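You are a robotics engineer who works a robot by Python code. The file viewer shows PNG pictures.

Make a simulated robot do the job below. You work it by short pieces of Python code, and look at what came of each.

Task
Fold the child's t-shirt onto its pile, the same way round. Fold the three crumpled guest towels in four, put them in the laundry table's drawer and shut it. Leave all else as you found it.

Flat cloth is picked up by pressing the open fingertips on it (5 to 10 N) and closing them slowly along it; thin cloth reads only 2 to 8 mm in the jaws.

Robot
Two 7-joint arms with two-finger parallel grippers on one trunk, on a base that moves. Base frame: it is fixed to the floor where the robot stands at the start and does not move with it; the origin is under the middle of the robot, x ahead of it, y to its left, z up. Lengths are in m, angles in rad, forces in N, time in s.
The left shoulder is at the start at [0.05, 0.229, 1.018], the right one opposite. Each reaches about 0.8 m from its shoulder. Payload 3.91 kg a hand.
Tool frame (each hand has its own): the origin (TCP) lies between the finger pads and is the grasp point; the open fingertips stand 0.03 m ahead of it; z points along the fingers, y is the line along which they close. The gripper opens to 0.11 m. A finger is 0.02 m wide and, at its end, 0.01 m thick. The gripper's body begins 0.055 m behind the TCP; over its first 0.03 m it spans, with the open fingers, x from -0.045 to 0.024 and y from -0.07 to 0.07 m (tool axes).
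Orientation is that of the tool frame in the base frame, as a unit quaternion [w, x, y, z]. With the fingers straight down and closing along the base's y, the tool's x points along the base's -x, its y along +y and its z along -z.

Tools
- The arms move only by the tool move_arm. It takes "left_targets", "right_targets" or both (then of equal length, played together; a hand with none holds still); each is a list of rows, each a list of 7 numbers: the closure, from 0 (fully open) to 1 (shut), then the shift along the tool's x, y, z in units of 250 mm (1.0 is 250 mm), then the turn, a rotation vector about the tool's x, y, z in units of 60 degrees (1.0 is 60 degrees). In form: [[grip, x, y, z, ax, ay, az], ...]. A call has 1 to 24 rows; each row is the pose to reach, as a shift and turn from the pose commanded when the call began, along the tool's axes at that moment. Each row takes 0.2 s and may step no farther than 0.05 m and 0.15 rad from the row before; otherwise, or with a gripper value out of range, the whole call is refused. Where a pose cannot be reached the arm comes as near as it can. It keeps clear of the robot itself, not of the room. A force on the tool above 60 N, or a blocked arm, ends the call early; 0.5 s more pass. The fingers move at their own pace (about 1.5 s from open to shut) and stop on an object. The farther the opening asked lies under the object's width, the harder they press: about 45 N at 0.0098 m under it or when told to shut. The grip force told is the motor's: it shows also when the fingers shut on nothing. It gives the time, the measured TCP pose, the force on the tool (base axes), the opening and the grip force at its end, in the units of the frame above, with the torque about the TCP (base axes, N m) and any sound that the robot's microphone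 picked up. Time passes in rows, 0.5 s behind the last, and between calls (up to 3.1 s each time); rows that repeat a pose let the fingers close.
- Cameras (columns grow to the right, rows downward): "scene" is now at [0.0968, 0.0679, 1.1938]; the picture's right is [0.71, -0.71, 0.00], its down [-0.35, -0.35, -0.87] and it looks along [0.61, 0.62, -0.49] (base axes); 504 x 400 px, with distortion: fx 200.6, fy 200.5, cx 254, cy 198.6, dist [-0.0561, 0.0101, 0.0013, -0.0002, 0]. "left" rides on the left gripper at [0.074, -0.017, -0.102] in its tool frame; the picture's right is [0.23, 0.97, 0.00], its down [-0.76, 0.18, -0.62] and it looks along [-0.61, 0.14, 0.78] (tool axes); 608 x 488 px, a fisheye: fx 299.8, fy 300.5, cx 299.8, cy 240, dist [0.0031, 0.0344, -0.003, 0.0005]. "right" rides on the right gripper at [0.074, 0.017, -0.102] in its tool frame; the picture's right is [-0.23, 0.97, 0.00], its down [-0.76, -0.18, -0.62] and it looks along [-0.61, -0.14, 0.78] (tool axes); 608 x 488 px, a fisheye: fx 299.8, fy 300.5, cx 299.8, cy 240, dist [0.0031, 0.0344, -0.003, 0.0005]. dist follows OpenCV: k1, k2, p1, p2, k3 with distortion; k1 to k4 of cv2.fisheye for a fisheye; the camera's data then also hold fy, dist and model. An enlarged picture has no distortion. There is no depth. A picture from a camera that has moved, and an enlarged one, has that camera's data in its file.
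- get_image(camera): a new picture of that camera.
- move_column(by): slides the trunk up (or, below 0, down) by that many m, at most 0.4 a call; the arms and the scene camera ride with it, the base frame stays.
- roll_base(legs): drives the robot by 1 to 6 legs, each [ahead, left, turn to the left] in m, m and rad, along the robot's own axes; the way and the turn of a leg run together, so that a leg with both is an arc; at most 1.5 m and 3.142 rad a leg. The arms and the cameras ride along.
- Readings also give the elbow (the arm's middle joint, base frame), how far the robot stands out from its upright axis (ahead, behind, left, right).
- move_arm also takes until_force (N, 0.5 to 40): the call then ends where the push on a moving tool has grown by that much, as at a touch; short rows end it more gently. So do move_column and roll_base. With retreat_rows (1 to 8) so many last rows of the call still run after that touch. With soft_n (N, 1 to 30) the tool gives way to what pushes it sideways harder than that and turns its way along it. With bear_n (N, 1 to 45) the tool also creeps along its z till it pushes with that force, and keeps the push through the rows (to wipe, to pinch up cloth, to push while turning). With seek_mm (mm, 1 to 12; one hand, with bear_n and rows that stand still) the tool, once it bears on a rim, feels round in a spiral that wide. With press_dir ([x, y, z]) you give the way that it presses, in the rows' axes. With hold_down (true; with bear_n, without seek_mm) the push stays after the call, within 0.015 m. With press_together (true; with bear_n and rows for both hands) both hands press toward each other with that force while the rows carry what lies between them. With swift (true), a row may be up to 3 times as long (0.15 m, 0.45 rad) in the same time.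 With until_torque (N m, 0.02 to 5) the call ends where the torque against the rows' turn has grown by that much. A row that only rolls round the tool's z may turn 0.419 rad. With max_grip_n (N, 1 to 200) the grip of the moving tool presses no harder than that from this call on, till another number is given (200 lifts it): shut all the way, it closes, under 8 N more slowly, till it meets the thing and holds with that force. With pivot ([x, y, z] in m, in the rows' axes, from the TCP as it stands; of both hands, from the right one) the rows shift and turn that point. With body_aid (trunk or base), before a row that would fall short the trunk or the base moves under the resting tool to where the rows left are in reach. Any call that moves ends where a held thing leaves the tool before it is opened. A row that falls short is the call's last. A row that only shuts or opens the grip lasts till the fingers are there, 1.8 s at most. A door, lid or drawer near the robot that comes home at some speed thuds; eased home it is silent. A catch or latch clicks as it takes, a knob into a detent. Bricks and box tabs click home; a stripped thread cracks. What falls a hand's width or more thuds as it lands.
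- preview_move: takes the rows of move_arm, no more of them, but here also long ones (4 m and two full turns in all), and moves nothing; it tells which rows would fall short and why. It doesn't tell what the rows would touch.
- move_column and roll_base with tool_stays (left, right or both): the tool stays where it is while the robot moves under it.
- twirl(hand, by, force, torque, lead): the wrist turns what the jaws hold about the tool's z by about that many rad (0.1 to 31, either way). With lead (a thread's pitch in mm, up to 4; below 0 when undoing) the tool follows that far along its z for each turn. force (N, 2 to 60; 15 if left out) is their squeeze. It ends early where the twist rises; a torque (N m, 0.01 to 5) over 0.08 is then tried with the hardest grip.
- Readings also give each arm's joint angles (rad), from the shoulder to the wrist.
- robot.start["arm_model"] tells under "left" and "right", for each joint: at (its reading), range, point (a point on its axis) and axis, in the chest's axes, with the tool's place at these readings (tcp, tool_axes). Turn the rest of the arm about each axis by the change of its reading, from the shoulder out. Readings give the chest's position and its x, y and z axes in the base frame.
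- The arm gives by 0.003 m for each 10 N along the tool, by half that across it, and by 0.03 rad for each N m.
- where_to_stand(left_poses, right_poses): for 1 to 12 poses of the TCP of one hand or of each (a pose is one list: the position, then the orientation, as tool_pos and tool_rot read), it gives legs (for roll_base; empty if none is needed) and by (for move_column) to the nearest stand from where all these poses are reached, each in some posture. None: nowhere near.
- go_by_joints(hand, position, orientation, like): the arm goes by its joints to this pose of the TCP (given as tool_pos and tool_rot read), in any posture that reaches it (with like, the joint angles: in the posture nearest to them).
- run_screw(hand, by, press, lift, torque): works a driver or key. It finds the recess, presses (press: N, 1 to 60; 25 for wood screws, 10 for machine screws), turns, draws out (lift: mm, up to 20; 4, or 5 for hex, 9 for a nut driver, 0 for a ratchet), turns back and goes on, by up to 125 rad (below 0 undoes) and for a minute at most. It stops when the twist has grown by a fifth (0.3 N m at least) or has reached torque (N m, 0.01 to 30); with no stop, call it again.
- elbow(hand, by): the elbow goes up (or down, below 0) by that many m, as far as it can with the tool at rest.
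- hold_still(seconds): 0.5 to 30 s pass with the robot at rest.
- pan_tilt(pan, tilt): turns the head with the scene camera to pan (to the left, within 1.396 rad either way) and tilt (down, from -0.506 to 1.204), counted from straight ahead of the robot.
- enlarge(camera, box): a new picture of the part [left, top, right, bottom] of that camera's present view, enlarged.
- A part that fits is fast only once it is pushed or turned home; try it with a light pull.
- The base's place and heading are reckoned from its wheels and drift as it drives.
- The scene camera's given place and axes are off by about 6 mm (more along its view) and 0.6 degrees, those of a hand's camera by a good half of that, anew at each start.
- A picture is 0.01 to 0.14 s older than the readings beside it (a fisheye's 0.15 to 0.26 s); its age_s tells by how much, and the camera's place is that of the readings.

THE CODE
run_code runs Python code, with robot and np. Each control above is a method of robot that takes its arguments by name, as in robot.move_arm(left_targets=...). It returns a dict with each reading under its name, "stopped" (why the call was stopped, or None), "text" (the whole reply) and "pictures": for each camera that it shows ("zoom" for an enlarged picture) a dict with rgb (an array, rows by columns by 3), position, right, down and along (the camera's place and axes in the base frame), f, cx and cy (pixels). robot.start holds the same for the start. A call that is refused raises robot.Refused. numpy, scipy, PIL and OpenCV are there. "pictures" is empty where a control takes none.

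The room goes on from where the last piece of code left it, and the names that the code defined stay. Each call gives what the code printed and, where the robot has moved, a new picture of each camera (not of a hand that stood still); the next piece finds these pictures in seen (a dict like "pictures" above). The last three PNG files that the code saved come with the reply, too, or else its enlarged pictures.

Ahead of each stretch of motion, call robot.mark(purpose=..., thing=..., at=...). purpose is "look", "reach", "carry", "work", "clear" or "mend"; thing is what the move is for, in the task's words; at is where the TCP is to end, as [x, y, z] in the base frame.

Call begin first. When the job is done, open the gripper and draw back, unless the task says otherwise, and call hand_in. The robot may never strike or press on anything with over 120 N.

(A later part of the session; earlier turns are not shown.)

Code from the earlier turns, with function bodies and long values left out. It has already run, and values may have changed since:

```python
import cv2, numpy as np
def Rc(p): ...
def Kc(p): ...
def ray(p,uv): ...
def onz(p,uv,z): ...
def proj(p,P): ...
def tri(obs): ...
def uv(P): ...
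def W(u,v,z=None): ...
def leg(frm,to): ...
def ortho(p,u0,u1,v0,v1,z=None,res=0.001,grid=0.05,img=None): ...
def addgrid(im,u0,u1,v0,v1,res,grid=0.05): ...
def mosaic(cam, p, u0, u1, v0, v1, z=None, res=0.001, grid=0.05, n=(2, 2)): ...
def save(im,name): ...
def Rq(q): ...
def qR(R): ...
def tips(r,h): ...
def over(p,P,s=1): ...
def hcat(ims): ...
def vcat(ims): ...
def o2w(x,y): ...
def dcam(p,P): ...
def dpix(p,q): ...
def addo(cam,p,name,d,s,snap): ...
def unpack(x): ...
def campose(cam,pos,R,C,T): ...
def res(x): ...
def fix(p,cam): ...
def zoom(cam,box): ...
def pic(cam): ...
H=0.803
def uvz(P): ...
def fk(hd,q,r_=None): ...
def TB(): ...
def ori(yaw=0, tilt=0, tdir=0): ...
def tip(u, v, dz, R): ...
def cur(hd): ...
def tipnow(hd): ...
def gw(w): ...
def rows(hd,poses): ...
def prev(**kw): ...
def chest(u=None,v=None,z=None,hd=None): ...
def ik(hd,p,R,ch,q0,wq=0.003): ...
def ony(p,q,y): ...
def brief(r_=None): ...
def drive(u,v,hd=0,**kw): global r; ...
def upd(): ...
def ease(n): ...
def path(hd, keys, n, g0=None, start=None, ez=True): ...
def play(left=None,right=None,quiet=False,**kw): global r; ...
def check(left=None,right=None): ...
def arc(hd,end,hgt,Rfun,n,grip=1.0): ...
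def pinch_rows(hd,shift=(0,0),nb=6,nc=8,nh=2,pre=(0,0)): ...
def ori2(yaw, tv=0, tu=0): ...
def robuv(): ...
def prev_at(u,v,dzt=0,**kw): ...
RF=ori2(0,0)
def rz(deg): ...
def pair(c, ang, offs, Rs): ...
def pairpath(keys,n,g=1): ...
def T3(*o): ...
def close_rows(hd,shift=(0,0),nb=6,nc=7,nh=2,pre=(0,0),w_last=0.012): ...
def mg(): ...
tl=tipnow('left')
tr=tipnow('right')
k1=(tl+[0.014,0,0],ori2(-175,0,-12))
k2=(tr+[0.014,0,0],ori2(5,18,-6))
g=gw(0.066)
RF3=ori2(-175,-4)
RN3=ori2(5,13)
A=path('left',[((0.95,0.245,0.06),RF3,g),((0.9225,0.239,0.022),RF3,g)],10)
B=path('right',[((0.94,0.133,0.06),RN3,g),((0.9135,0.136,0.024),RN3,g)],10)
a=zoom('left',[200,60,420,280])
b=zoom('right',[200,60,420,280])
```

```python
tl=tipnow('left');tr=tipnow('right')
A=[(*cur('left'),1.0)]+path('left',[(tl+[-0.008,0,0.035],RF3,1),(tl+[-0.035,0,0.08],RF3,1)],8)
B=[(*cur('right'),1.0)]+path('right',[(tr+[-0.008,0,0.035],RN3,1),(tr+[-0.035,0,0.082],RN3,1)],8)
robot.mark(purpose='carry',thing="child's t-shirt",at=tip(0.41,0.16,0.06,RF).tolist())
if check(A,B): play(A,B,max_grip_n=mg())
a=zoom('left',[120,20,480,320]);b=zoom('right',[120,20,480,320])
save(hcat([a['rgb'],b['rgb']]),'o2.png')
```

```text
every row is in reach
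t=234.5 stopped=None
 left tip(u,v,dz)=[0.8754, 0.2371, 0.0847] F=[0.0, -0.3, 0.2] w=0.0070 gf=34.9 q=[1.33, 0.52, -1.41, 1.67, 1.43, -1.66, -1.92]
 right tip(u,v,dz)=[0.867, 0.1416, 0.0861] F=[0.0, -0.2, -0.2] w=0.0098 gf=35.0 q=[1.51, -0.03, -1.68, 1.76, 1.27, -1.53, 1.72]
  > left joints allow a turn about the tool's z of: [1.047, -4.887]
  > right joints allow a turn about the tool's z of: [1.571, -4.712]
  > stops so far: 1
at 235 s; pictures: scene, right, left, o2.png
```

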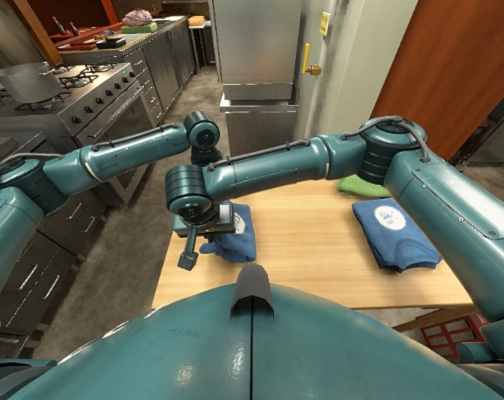

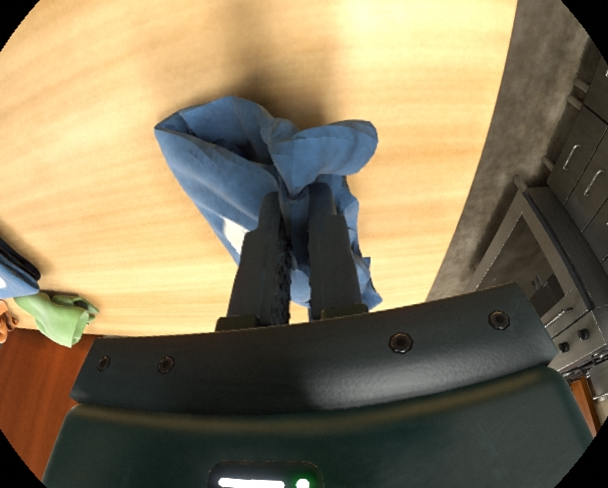

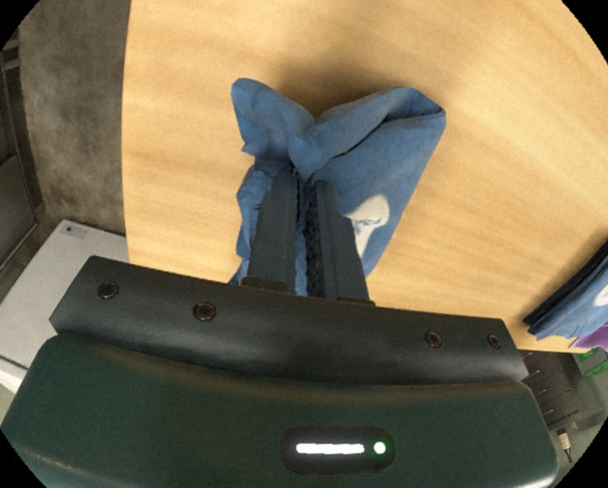

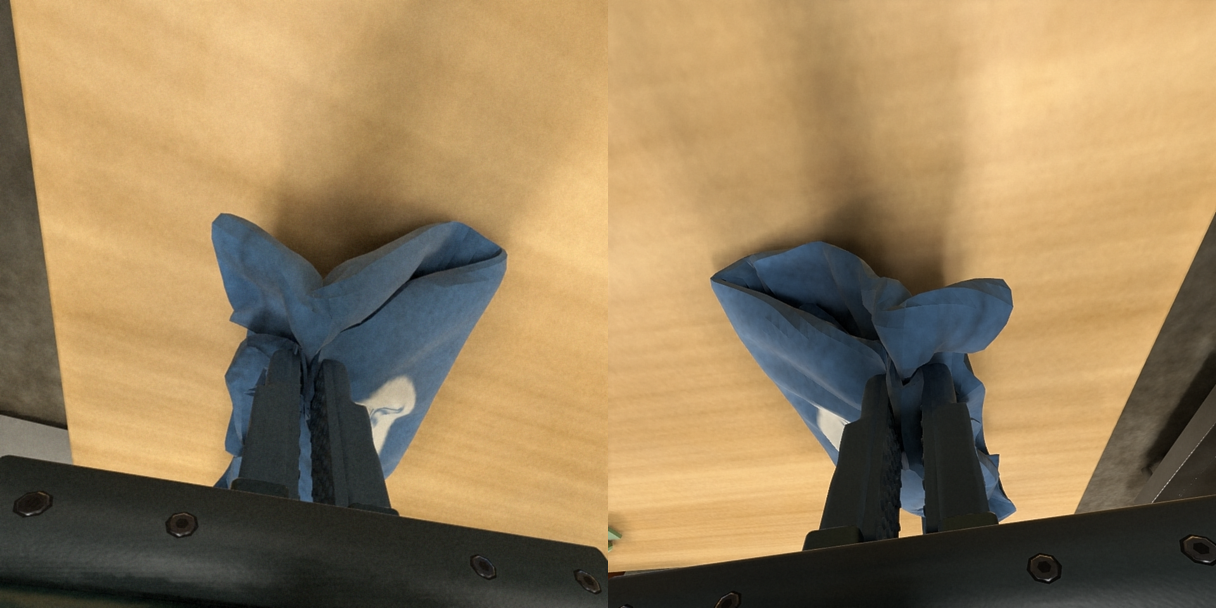

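```python
tl=tipnow('left');tr=tipnow('right');c0=(tl+tr)/2
offs=[tl-c0,tr-c0];Rs=[RF3,RN3]
A,B=pairpath([(*c0,0),(c0[0]-0.025,c0[1]+0.01,0.115,0)],4)
play(A,B,quiet=True)
r=robot.move_column(by=0.10)
c1=(tipnow('left')+tipnow('right'))/2
A,B=pairpath([(*c1,0),(0.81,0.22,c1[2],46),(0.775,0.235,c1[2],93)],18)
if check(A,B): play(A,B)
save(hcat([cv2.resize(zoom('scene',[195,160,315,270])['rgb'],None,fx=1.5,fy=1.5)]),'o2.png')
```

```text
every row is in reach
t=241.7 stopped=None
 left tip(u,v,dz)=[0.8225, 0.2279, 0.2139] F=[-0.3, -0.2, -0.5] w=0.0063 gf=31.5 q=[1.31, 0.43, -1.31, 1.73, 1.38, -1.68, -0.18]
 right tip(u,v,dz)=[0.7275, 0.2419, 0.2149] F=[0.2, -0.4, -0.1] w=0.0095 gf=33.7 q=[1.52, 0.51, -1.59, 1.69, 1.62, -1.33, -0.55]
  > left joints allow a turn about the tool's z of: [2.793, -3.316]
  > right joints allow a turn about the tool's z of: [3.491, -2.443]
  > stops so far: 1
at 242 s; pictures: scene, right, left, o2.png
```

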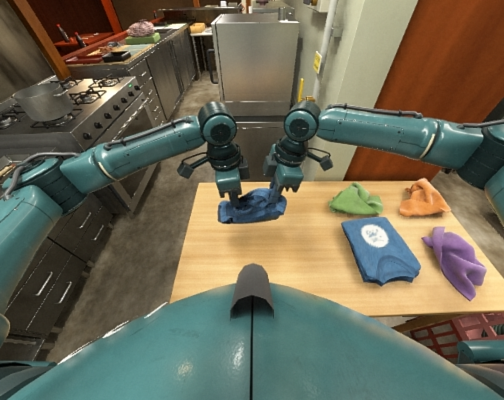

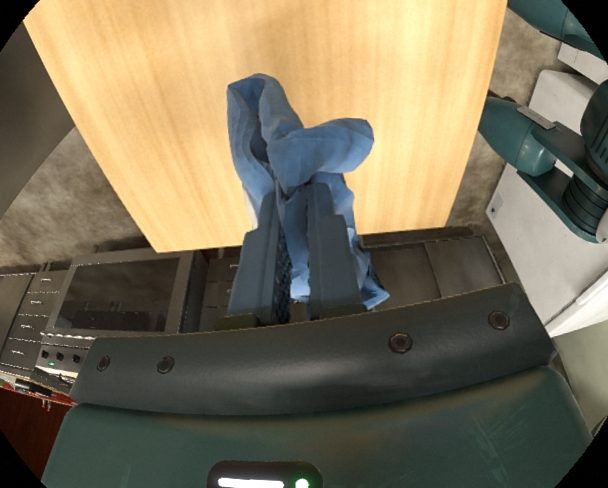

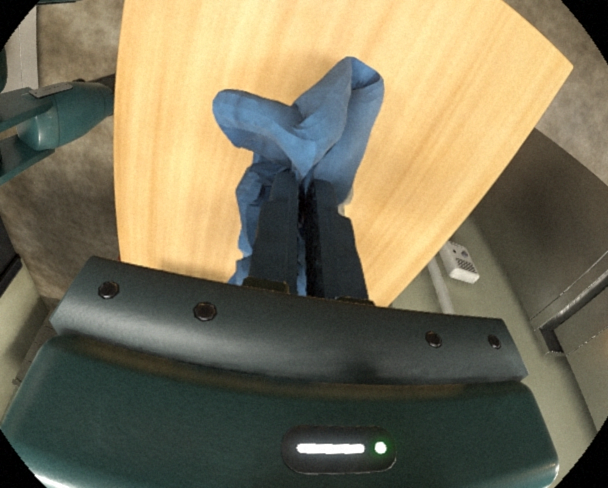

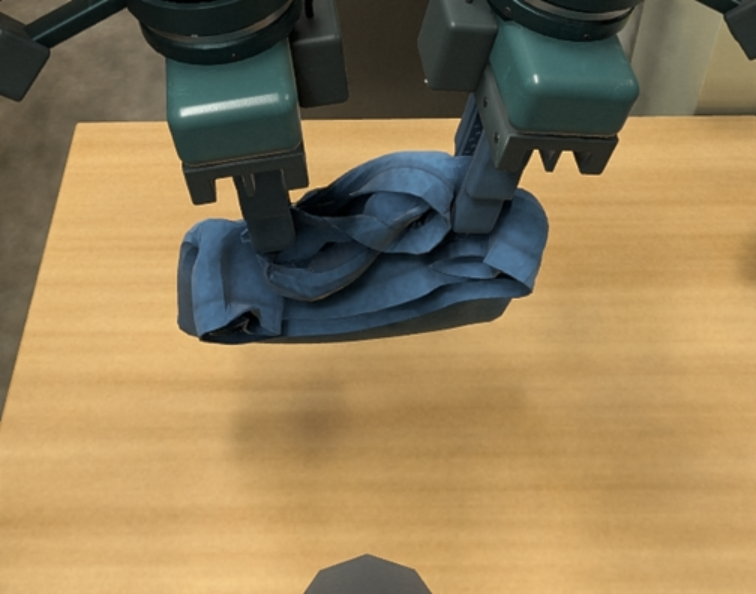

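```python
Sn=pic('scene');save(mosaic('scene',Sn,0.2,0.56,0.03,0.38,res=0.0005,z=H+0.034,grid=0.02,n=(1,1)),'o1.png')
Sn0=zoom('scene',[325,175,445,295])
drive(0.395,-0.235);brief()
Sn=pic('scene');save(mosaic('scene',Sn,0.2,0.56,0.03,0.38,res=0.0005,z=H+0.034,grid=0.02,n=(1,1)),'o2.png')
print(uv(onz(Sn,[[130,313],[400,313]],H)))
```

```text
robot [[ 0.3912 -0.2348]] -0.0013660838153895516 None
t=246.6 stopped=None
 left tip(u,v,dz)=[0.4403, 0.2088, 0.2143] F=[0.1, -0.6, -0.5] w=0.0063 gf=31.3 q=[1.31, 0.43, -1.31, 1.73, 1.38, -1.68, -0.19]
 right tip(u,v,dz)=[0.3455, 0.2225, 0.215] F=[0.3, -0.8, -0.4] w=0.0095 gf=33.9 q=[1.52, 0.51, -1.59, 1.69, 1.62, -1.33, -0.55]
  > stops so far: 1
[[ 0.7399 -0.0061]
 [-0.0068 -0.0153]]
at 247 s; pictures: scene, right, left, o1.png, o2.png
```

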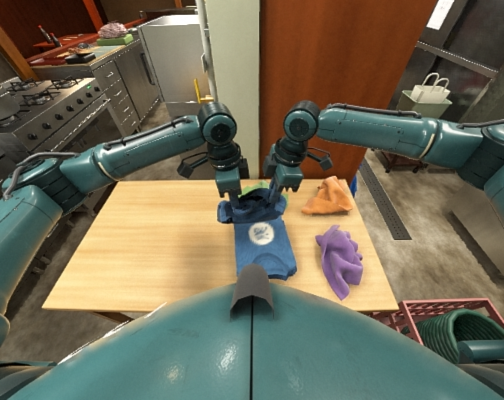

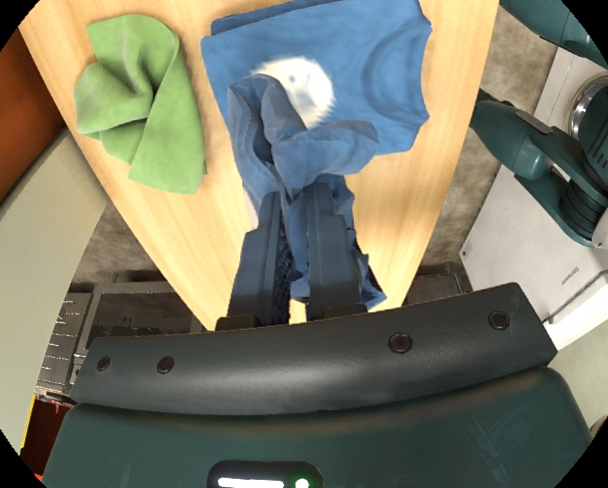

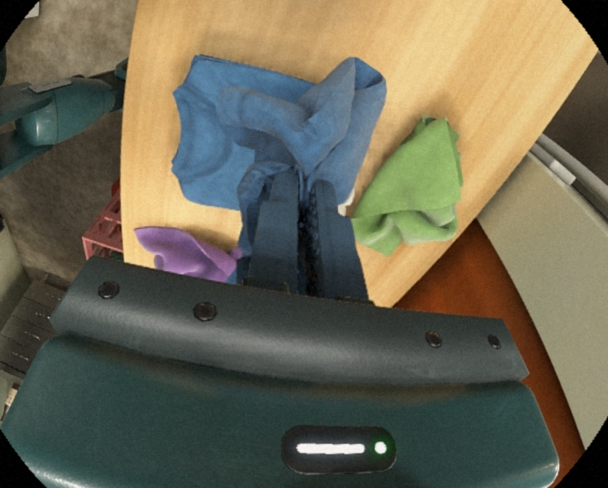

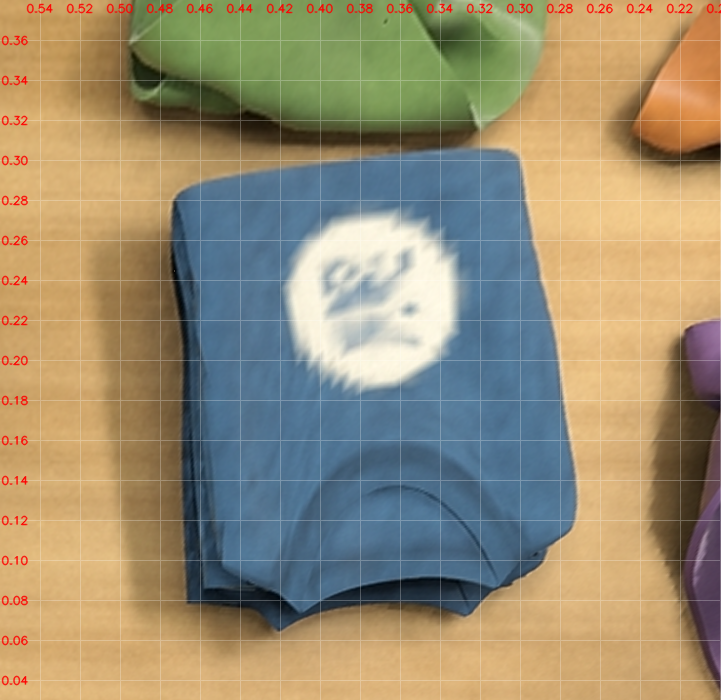

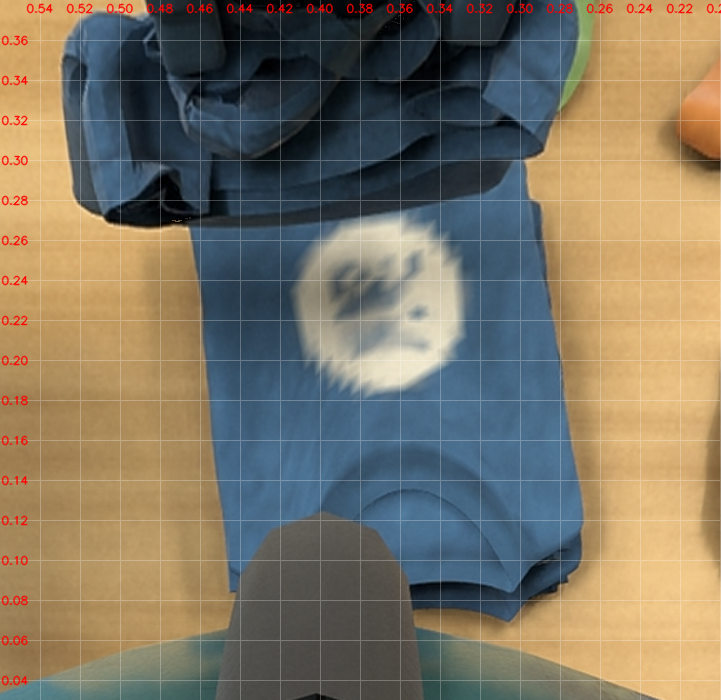

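```python
P=upd()
print(uvz(onz(P['left'],[[366,62],[352,57],[383,80]],H+0.10)),uvz(onz(P['right'],[[243,80],[262,74],[228,88]],H+0.10)))
c1=(tipnow('left')+tipnow('right'))/2
A,B=pairpath([(*c1,93),(0.383,0.278,0.185,92),(0.380,0.272,0.158,92)],10)
robot.mark(purpose='carry',thing="child's t-shirt",at=tip(0.413,0.166,0.058,RF).tolist())
if check(A,B): play(A,B)
save(hcat([zoom('left',[140,20,500,320])['rgb'],zoom('right',[100,0,460,300])['rgb']]),'o2.png')
```

```text
[[0.5018 0.2354 0.903 ]
 [0.5008 0.224  0.903 ]
 [0.4947 0.2538 0.903 ]] [[0.3218 0.2603 0.903 ]
 [0.319  0.2455 0.903 ]
 [0.3265 0.2728 0.903 ]]
every row is in reach
t=249.2 stopped=None
 left tip(u,v,dz)=[0.4288, 0.2659, 0.1571] F=[0.1, -0.8, -0.4] w=0.0063 gf=31.4 q=[1.25, 0.31, -1.36, 1.41, 1.29, -1.56, -0.39]
 right tip(u,v,dz)=[0.3328, 0.2786, 0.1584] F=[-0.3, -0.5, 0.0] w=0.0098 gf=34.2 q=[1.43, 0.44, -1.62, 1.41, 1.6, -1.26, -0.75]
  > left joints allow a turn about the tool's z of: [2.618, -3.665]
  > right joints allow a turn about the tool's z of: [3.665, -2.269]
  > stops so far: 1
at 249 s; pictures: scene, right, left, o2.png
```

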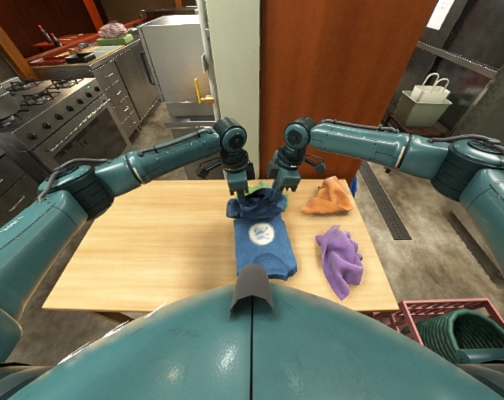

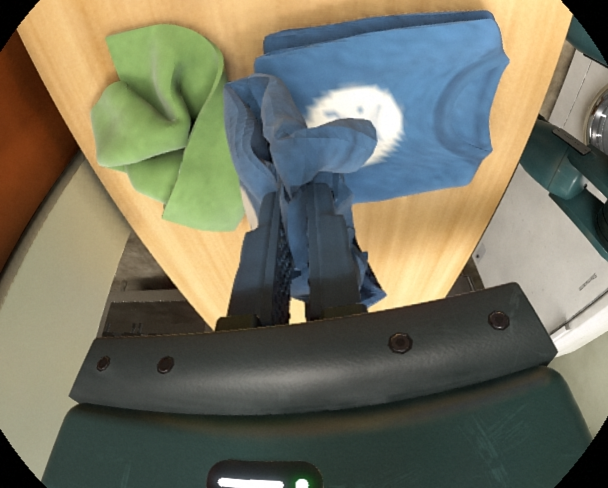

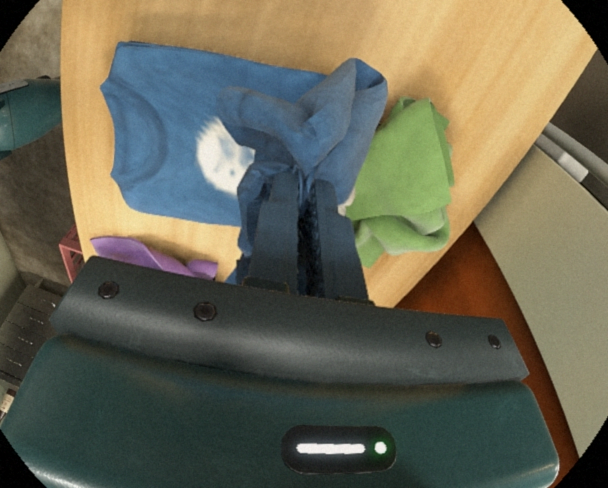

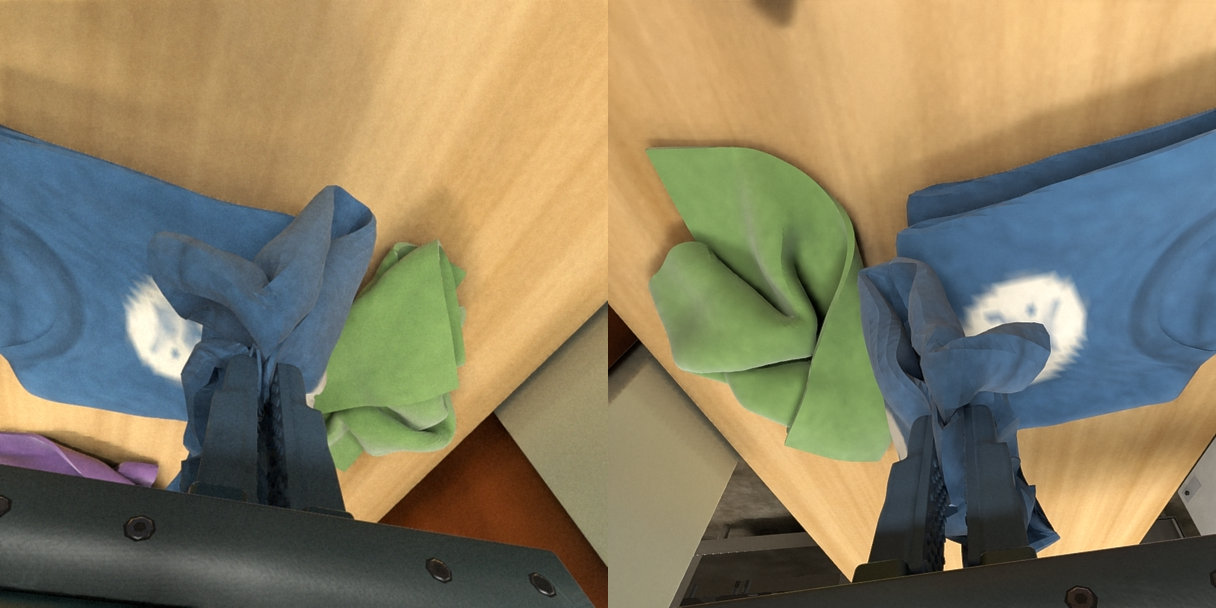

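```python
c1=(tipnow('left')+tipnow('right'))/2
A,B=pairpath([(*c1,92),(0.367,0.252,0.15,92),(0.364,0.232,0.125,92),(0.361,0.20,0.093,92),(0.357,0.172,0.058,92)],15)
if check(A,B): play(A,B)
save(hcat([zoom('left',[140,20,520,320])['rgb'],zoom('right',[80,0,460,300])['rgb']]),'o2.png')
save(mosaic('scene',pic('scene'),0.2,0.56,0.03,0.38,res=0.0005,z=H+0.045,grid=0.02,n=(1,1)),'o1.png')
```

```text
every row is in reach
t=252.8 stopped=None
 left tip(u,v,dz)=[0.4034, 0.1669, 0.059] F=[0.2, 0.5, 4.4] w=0.0063 gf=31.6 q=[1.05, 0.34, -1.51, 1.66, 1.09, -1.43, -0.13]
 right tip(u,v,dz)=[0.3102, 0.1781, 0.0597] F=[1.5, 0.3, 1.7] w=0.0098 gf=35.1 q=[1.26, 0.61, -1.76, 1.76, 1.33, -1.06, -0.51]
  > left joints allow a turn about the tool's z of: [2.967, -3.665]
  > right joints allow a turn about the tool's z of: [3.665, -2.443]
  > stops so far: 1
at 253 s; pictures: scene, right, left, o2.png, o1.png
```

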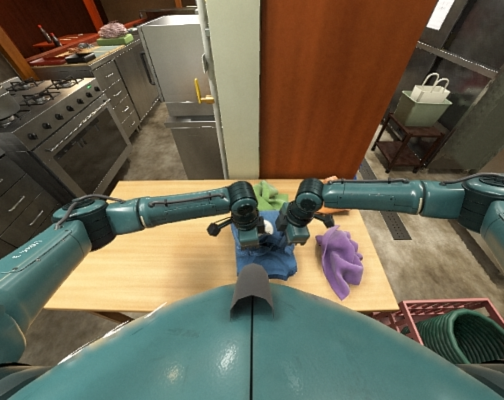

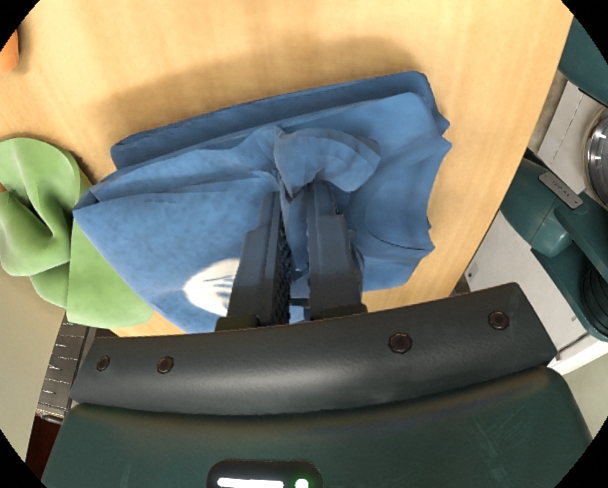

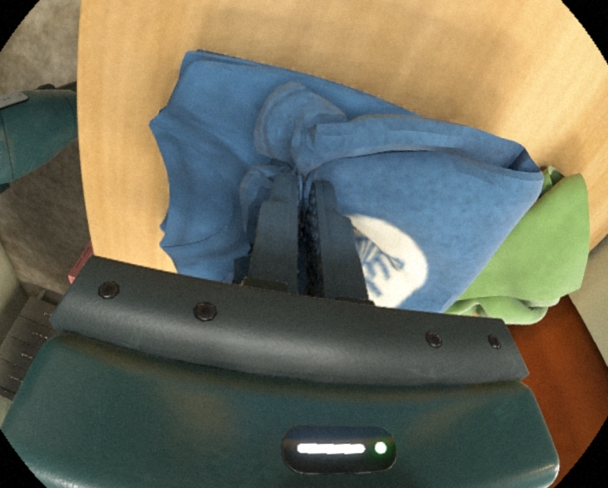

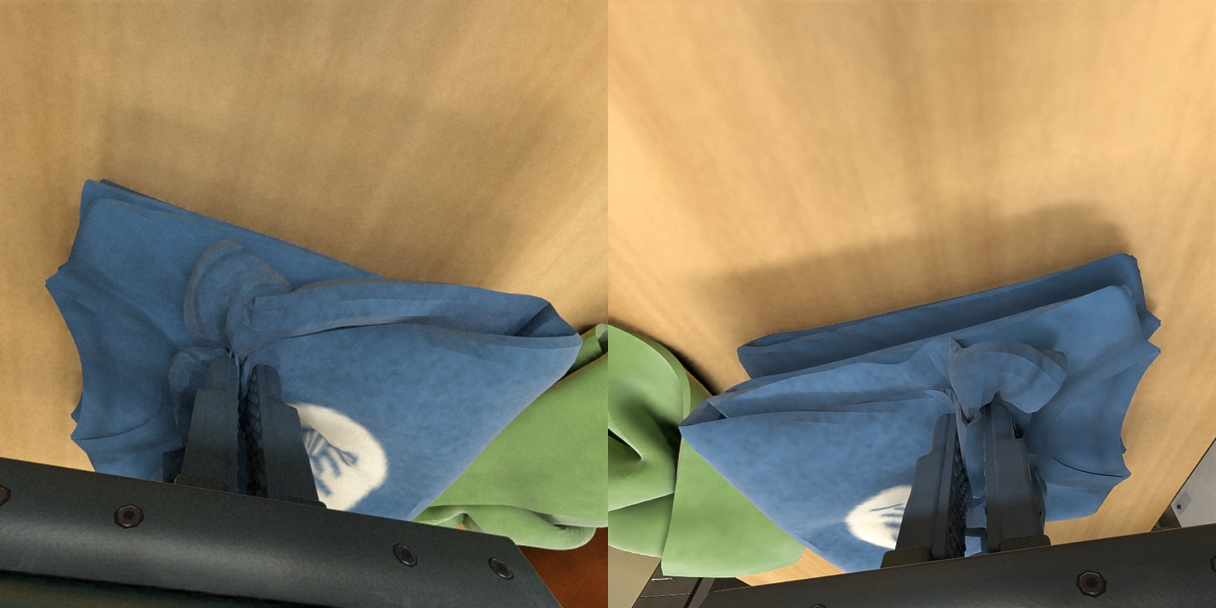

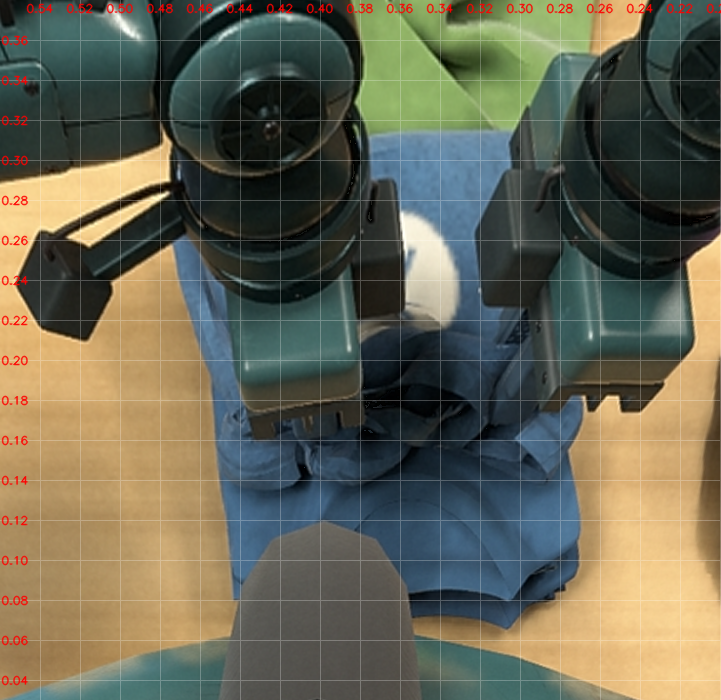

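```python
save(hcat([zoom('left',[225,65,365,205])['rgb'],zoom('right',[255,105,395,245])['rgb']]),'o2.png')
save(cv2.resize(zoom('scene',[228,225,305,285])['rgb'],None,fx=2,fy=2,interpolation=cv2.INTER_CUBIC),'o1.png')
```

```text
at 257 s; pictures: o2.png, o1.png
```

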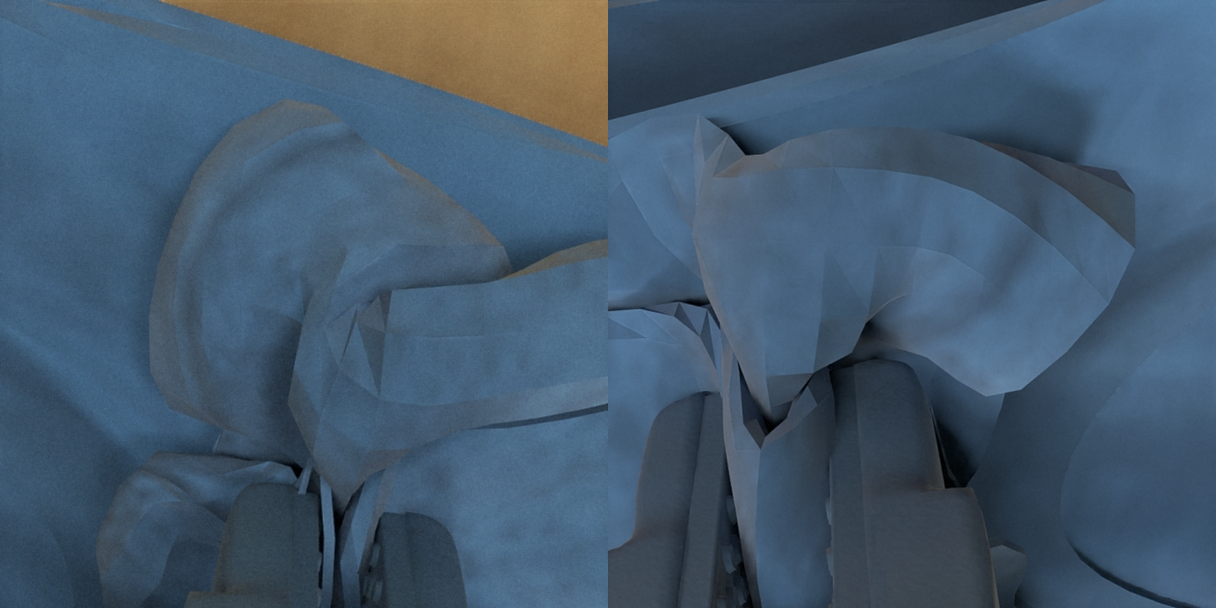

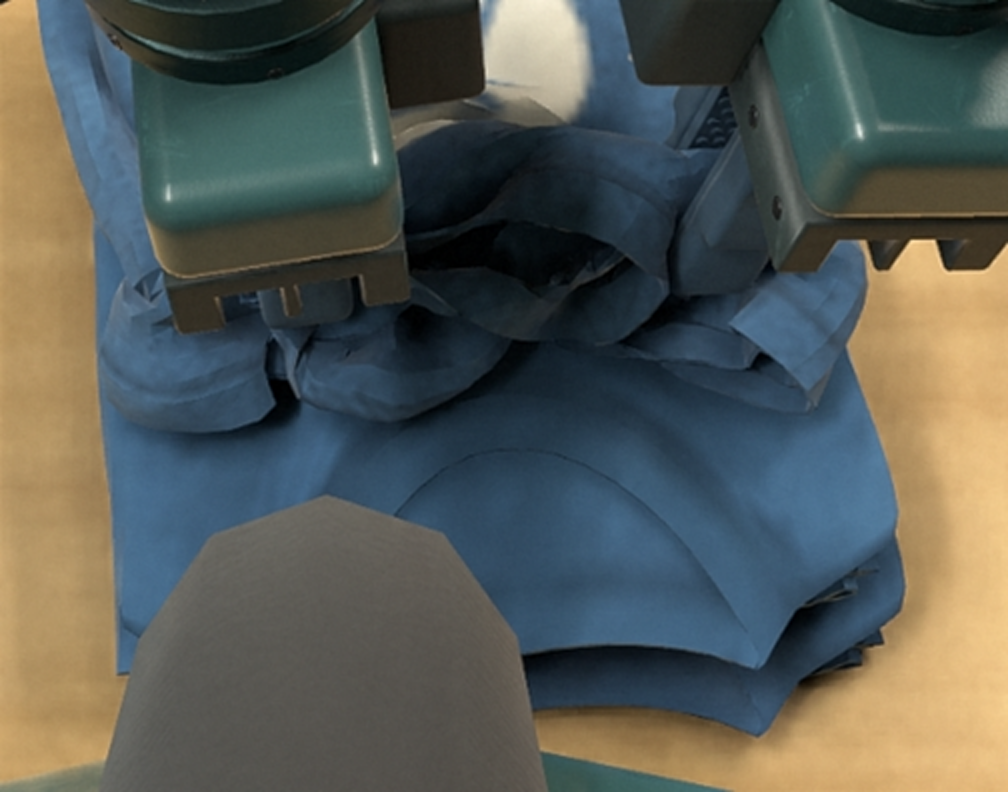

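```python
tl=tipnow('left');tr=tipnow('right');Rl=cur('left')[1];Rr=cur('right')[1]
dv=np.array([-np.sin(np.radians(7)),-np.cos(np.radians(7)),0])
A=[];B=[]
for i in range(12):
    w=0.012+0.064*(i+1)/12;s=(w-0.008)/2;dz=-0.003*min(1,(i+1)/4)
    A.append((tip(*(tl+dv*s+[0,0,dz]),Rl),Rl,gw(w)));B.append((tip(*(tr+dv*s+[0,0,dz-0.001]),Rr),Rr,gw(w)))
kl=tl+dv*0.034+[0,0,-0.003];kr=tr+dv*0.034+[0,0,-0.004]
A+=path('left',[(kl+[0.005,0,0.05],Rl,gw(0.076)),(kl+[0.08,0,0.11],Rl,gw(0.05))],10,g0=gw(0.076),start=(kl,Rl))
B+=path('right',[(kr+[-0.005,0,0.05],Rr,gw(0.076)),(kr+[-0.07,0,0.11],Rr,gw(0.05))],10,g0=gw(0.076),start=(kr,Rr))
robot.mark(purpose='clear',thing="child's t-shirt",at=A[-1][0].tolist())
if check(A,B): play(A,B)
save(hcat([zoom('left',[120,60,500,330])['rgb'],zoom('right',[100,60,480,330])['rgb']]),'o2.png')
save(cv2.resize(zoom('scene',[220,200,310,290])['rgb'],None,fx=2,fy=2,interpolation=cv2.INTER_CUBIC),'o1.png')
```

```text
every row is in reach
t=262.2 stopped=None
 left tip(u,v,dz)=[0.4792, 0.1322, 0.1647] F=[0.2, -0.5, 0.0] w=0.0493 gf=0.1 q=[1.18, 0.62, -1.38, 2.06, 1.27, -1.61, -0.06]
 right tip(u,v,dz)=[0.2354, 0.1432, 0.1651] F=[0.3, -1.1, 0.1] w=0.0497 gf=0.0 q=[1.43, 0.94, -1.67, 2.09, 1.49, -1.23, -0.56]
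  > left joints allow a turn about the tool's z of: [2.967, -3.142]
  > right joints allow a turn about the tool's z of: [3.491, -2.443]
  > stops so far: 1
at 262 s; pictures: scene, right, left, o2.png, o1.png
```

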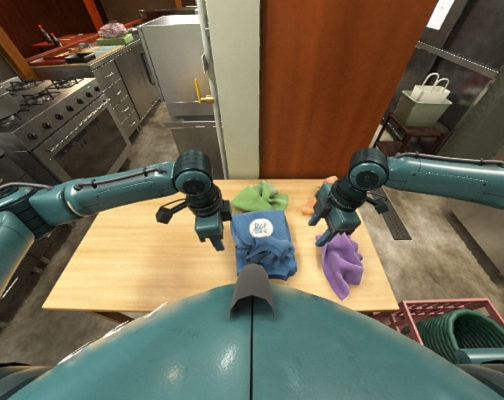

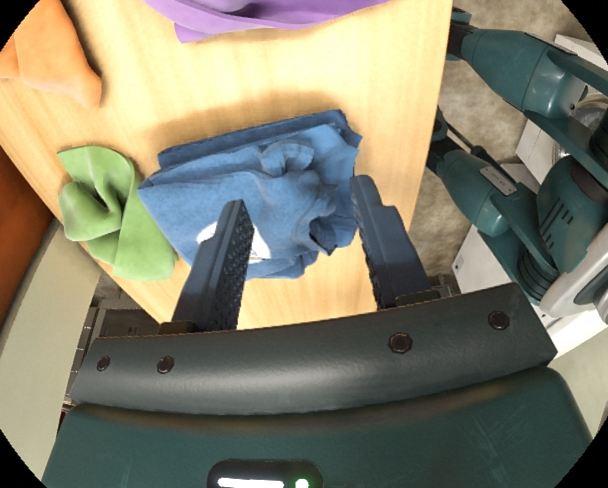

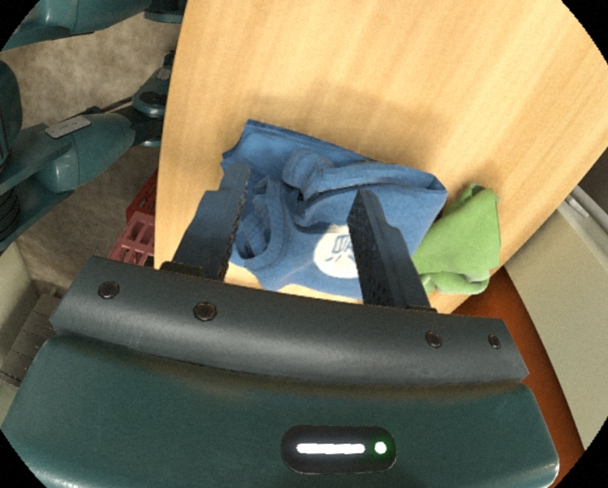

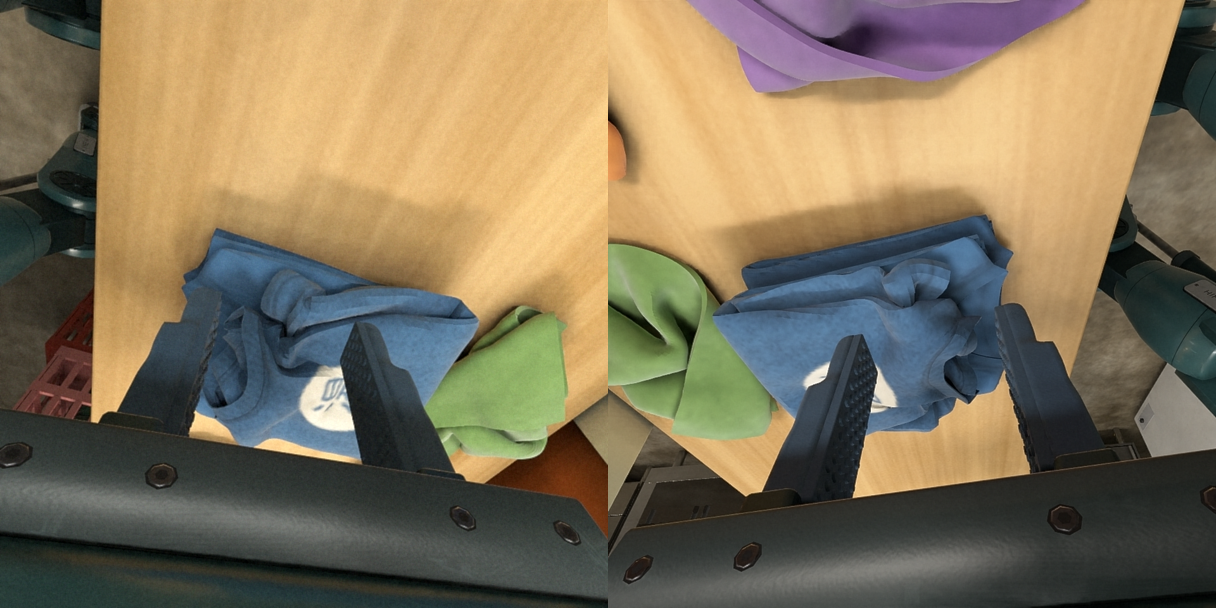

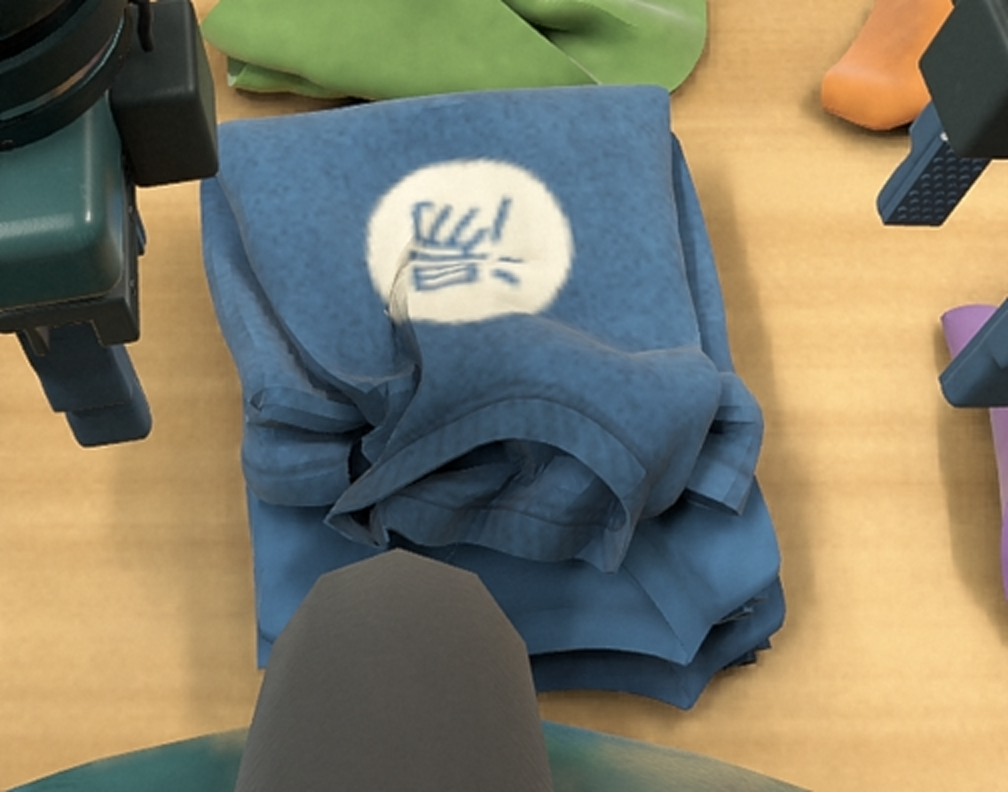

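```python
a=zoom('scene',[228,225,305,285]);b=zoom('left',[255,125,365,235]);c=zoom('right',[240,115,350,225])
save(cv2.resize(a['rgb'],None,fx=2,fy=2,interpolation=cv2.INTER_CUBIC),'o1.png')
save(hcat([b['rgb'],c['rgb']]),'o2.png')
save(hcat([ortho(b,0.37,0.49,0.08,0.22,z=H+0.048,res=0.00025,grid=0.01),ortho(c,0.24,0.36,0.08,0.22,z=H+0.048,res=0.00025,grid=0.01)]),'o3.png')
```

```text
at 262 s; pictures: o1.png, o2.png, o3.png
```

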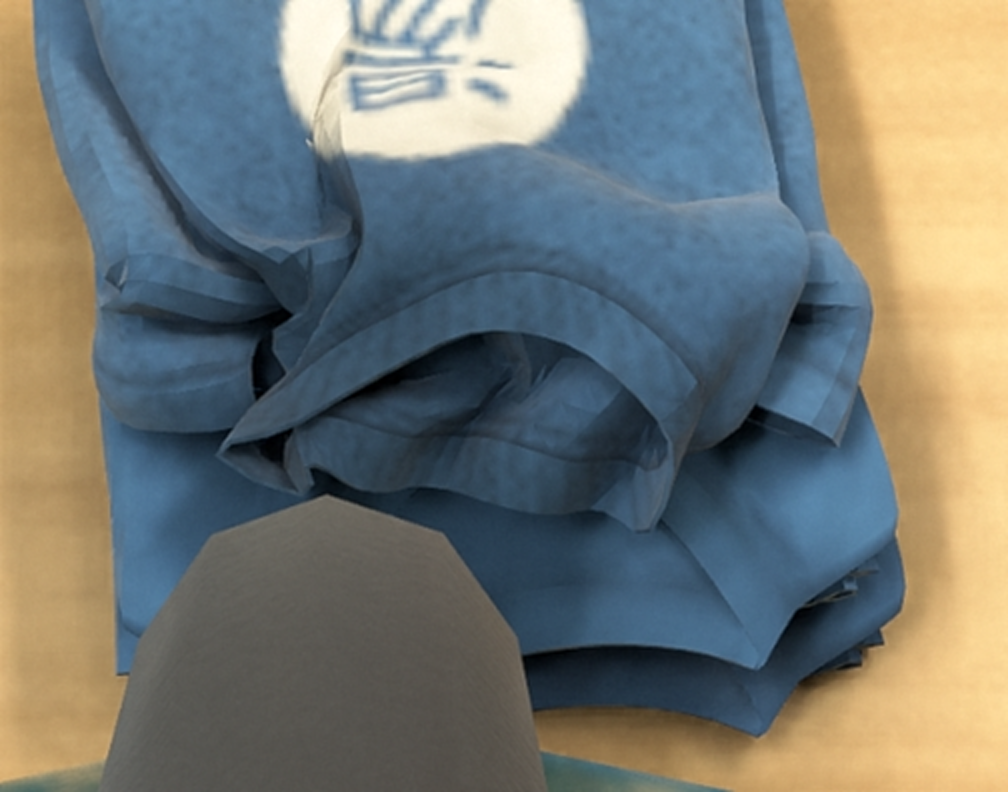

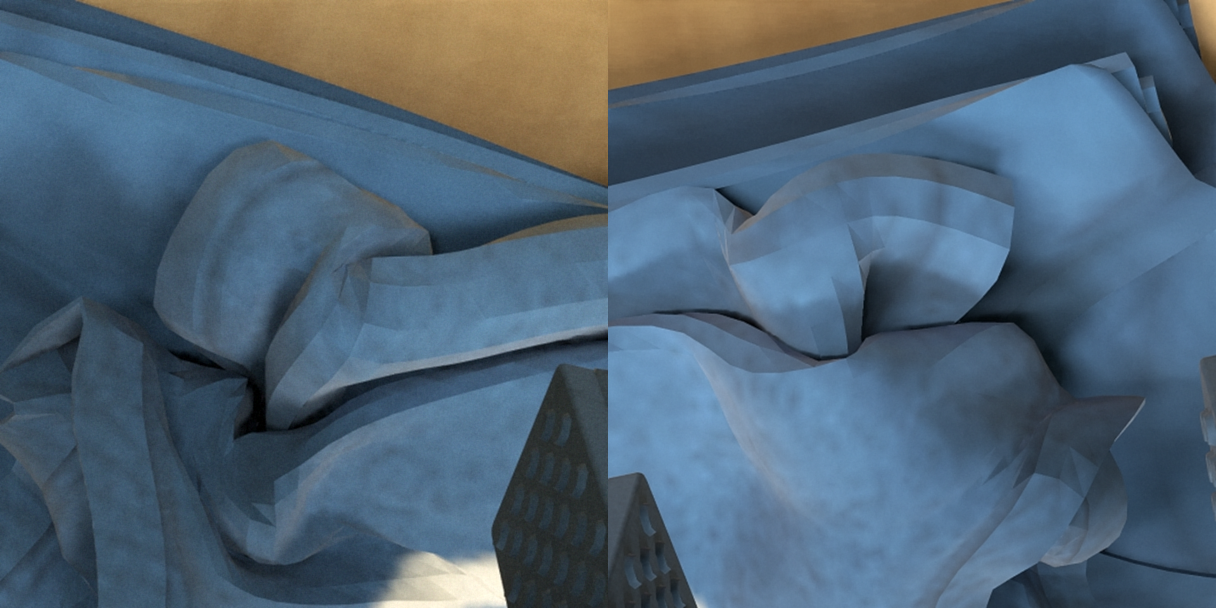

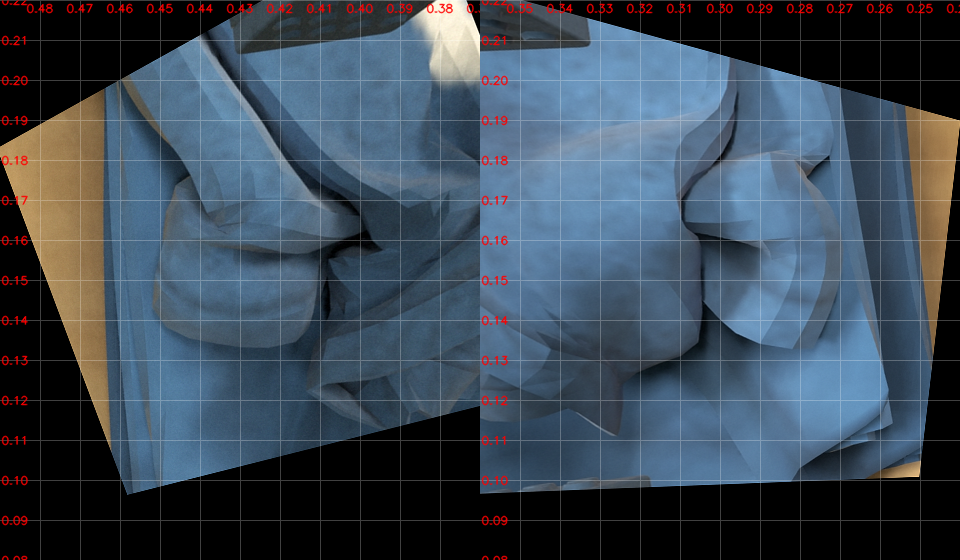

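```python
T3((a,(838,443),2),(c,(405,207),1))
T3((a,(735,410),2),(c,(355,318),1))
T3((a,(252,395),2),(b,(157,310),1))
T3((a,(120,283),2),(b,(345,265),1))
T3((a,(219,455),2),(b,(83,298),1))
T3((a,(650,530),2),(c,(537,397),1))
T3((a,(893,528),2),(c,(470,66),1))
```

```text
[0.2817 0.1315 0.0467] [0.0019 0.0019]
[0.3042 0.1413 0.0451] [0.0025 0.0025]
[0.4158 0.1377 0.0518] [0.0029 0.0029]
[0.4449 0.1592 0.0685] [0.0011 0.0011]
[0.4212 0.1218 0.0615] [0. 0.]
[0.3259 0.1104 0.0472] [0.0008 0.0008]
[0.2684 0.1189 0.0285] [0.0017 0.0017]
at 262 s; pictures: none, as the robot has not moved
```

```python
Rl=ori2(-84,0);Rr=ori2(96,0);g=gw(0.04)
A=path('left',[((0.445,0.141,0.09),Rl,g),((0.439,0.141,0.039),Rl,g)],11)
B=path('right',[((0.28,0.142,0.09),Rr,g),((0.286,0.142,0.037),Rr,g)],11)
A+=[(A[-1][0],Rl,gw(0.026)),(A[-1][0],Rl,gw(0.014)),(A[-1][0],Rl,1),(A[-1][0],Rl,1)]
B+=[(B[-1][0],Rr,gw(0.026)),(B[-1][0],Rr,gw(0.014)),(B[-1][0],Rr,1),(B[-1][0],Rr,1)]
robot.mark(purpose='work',thing="child's t-shirt",at=A[-1][0].tolist())
if check(A,B): play(A,B)
save(hcat([zoom('left',[215,100,405,290])['rgb'],zoom('right',[200,100,390,290])['rgb']]),'o2.png')
```

```text
every row is in reach
t=271.1 stopped=None
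 left tip(u,v,dz)=[0.4382, 0.1448, 0.0458] F=[3.6, 2.9, 14.0] w=0.0066 gf=5.3 q=[1.02, 0.42, -1.54, 1.76, 1.02, -1.46, -0.1]
 right tip(u,v,dz)=[0.288, 0.1496, 0.0484] F=[7.2, 1.2, 25.1] w=0.0077 gf=9.8 q=[1.28, 0.56, -1.85, 1.85, 1.17, -1.22, -0.28]
  > left joints allow a turn about the tool's z of: [2.967, -3.84]
  > right joints allow a turn about the tool's z of: [4.189, -2.793]
  > stops so far: 1
at 271 s; pictures: scene, right, left, o2.png
```

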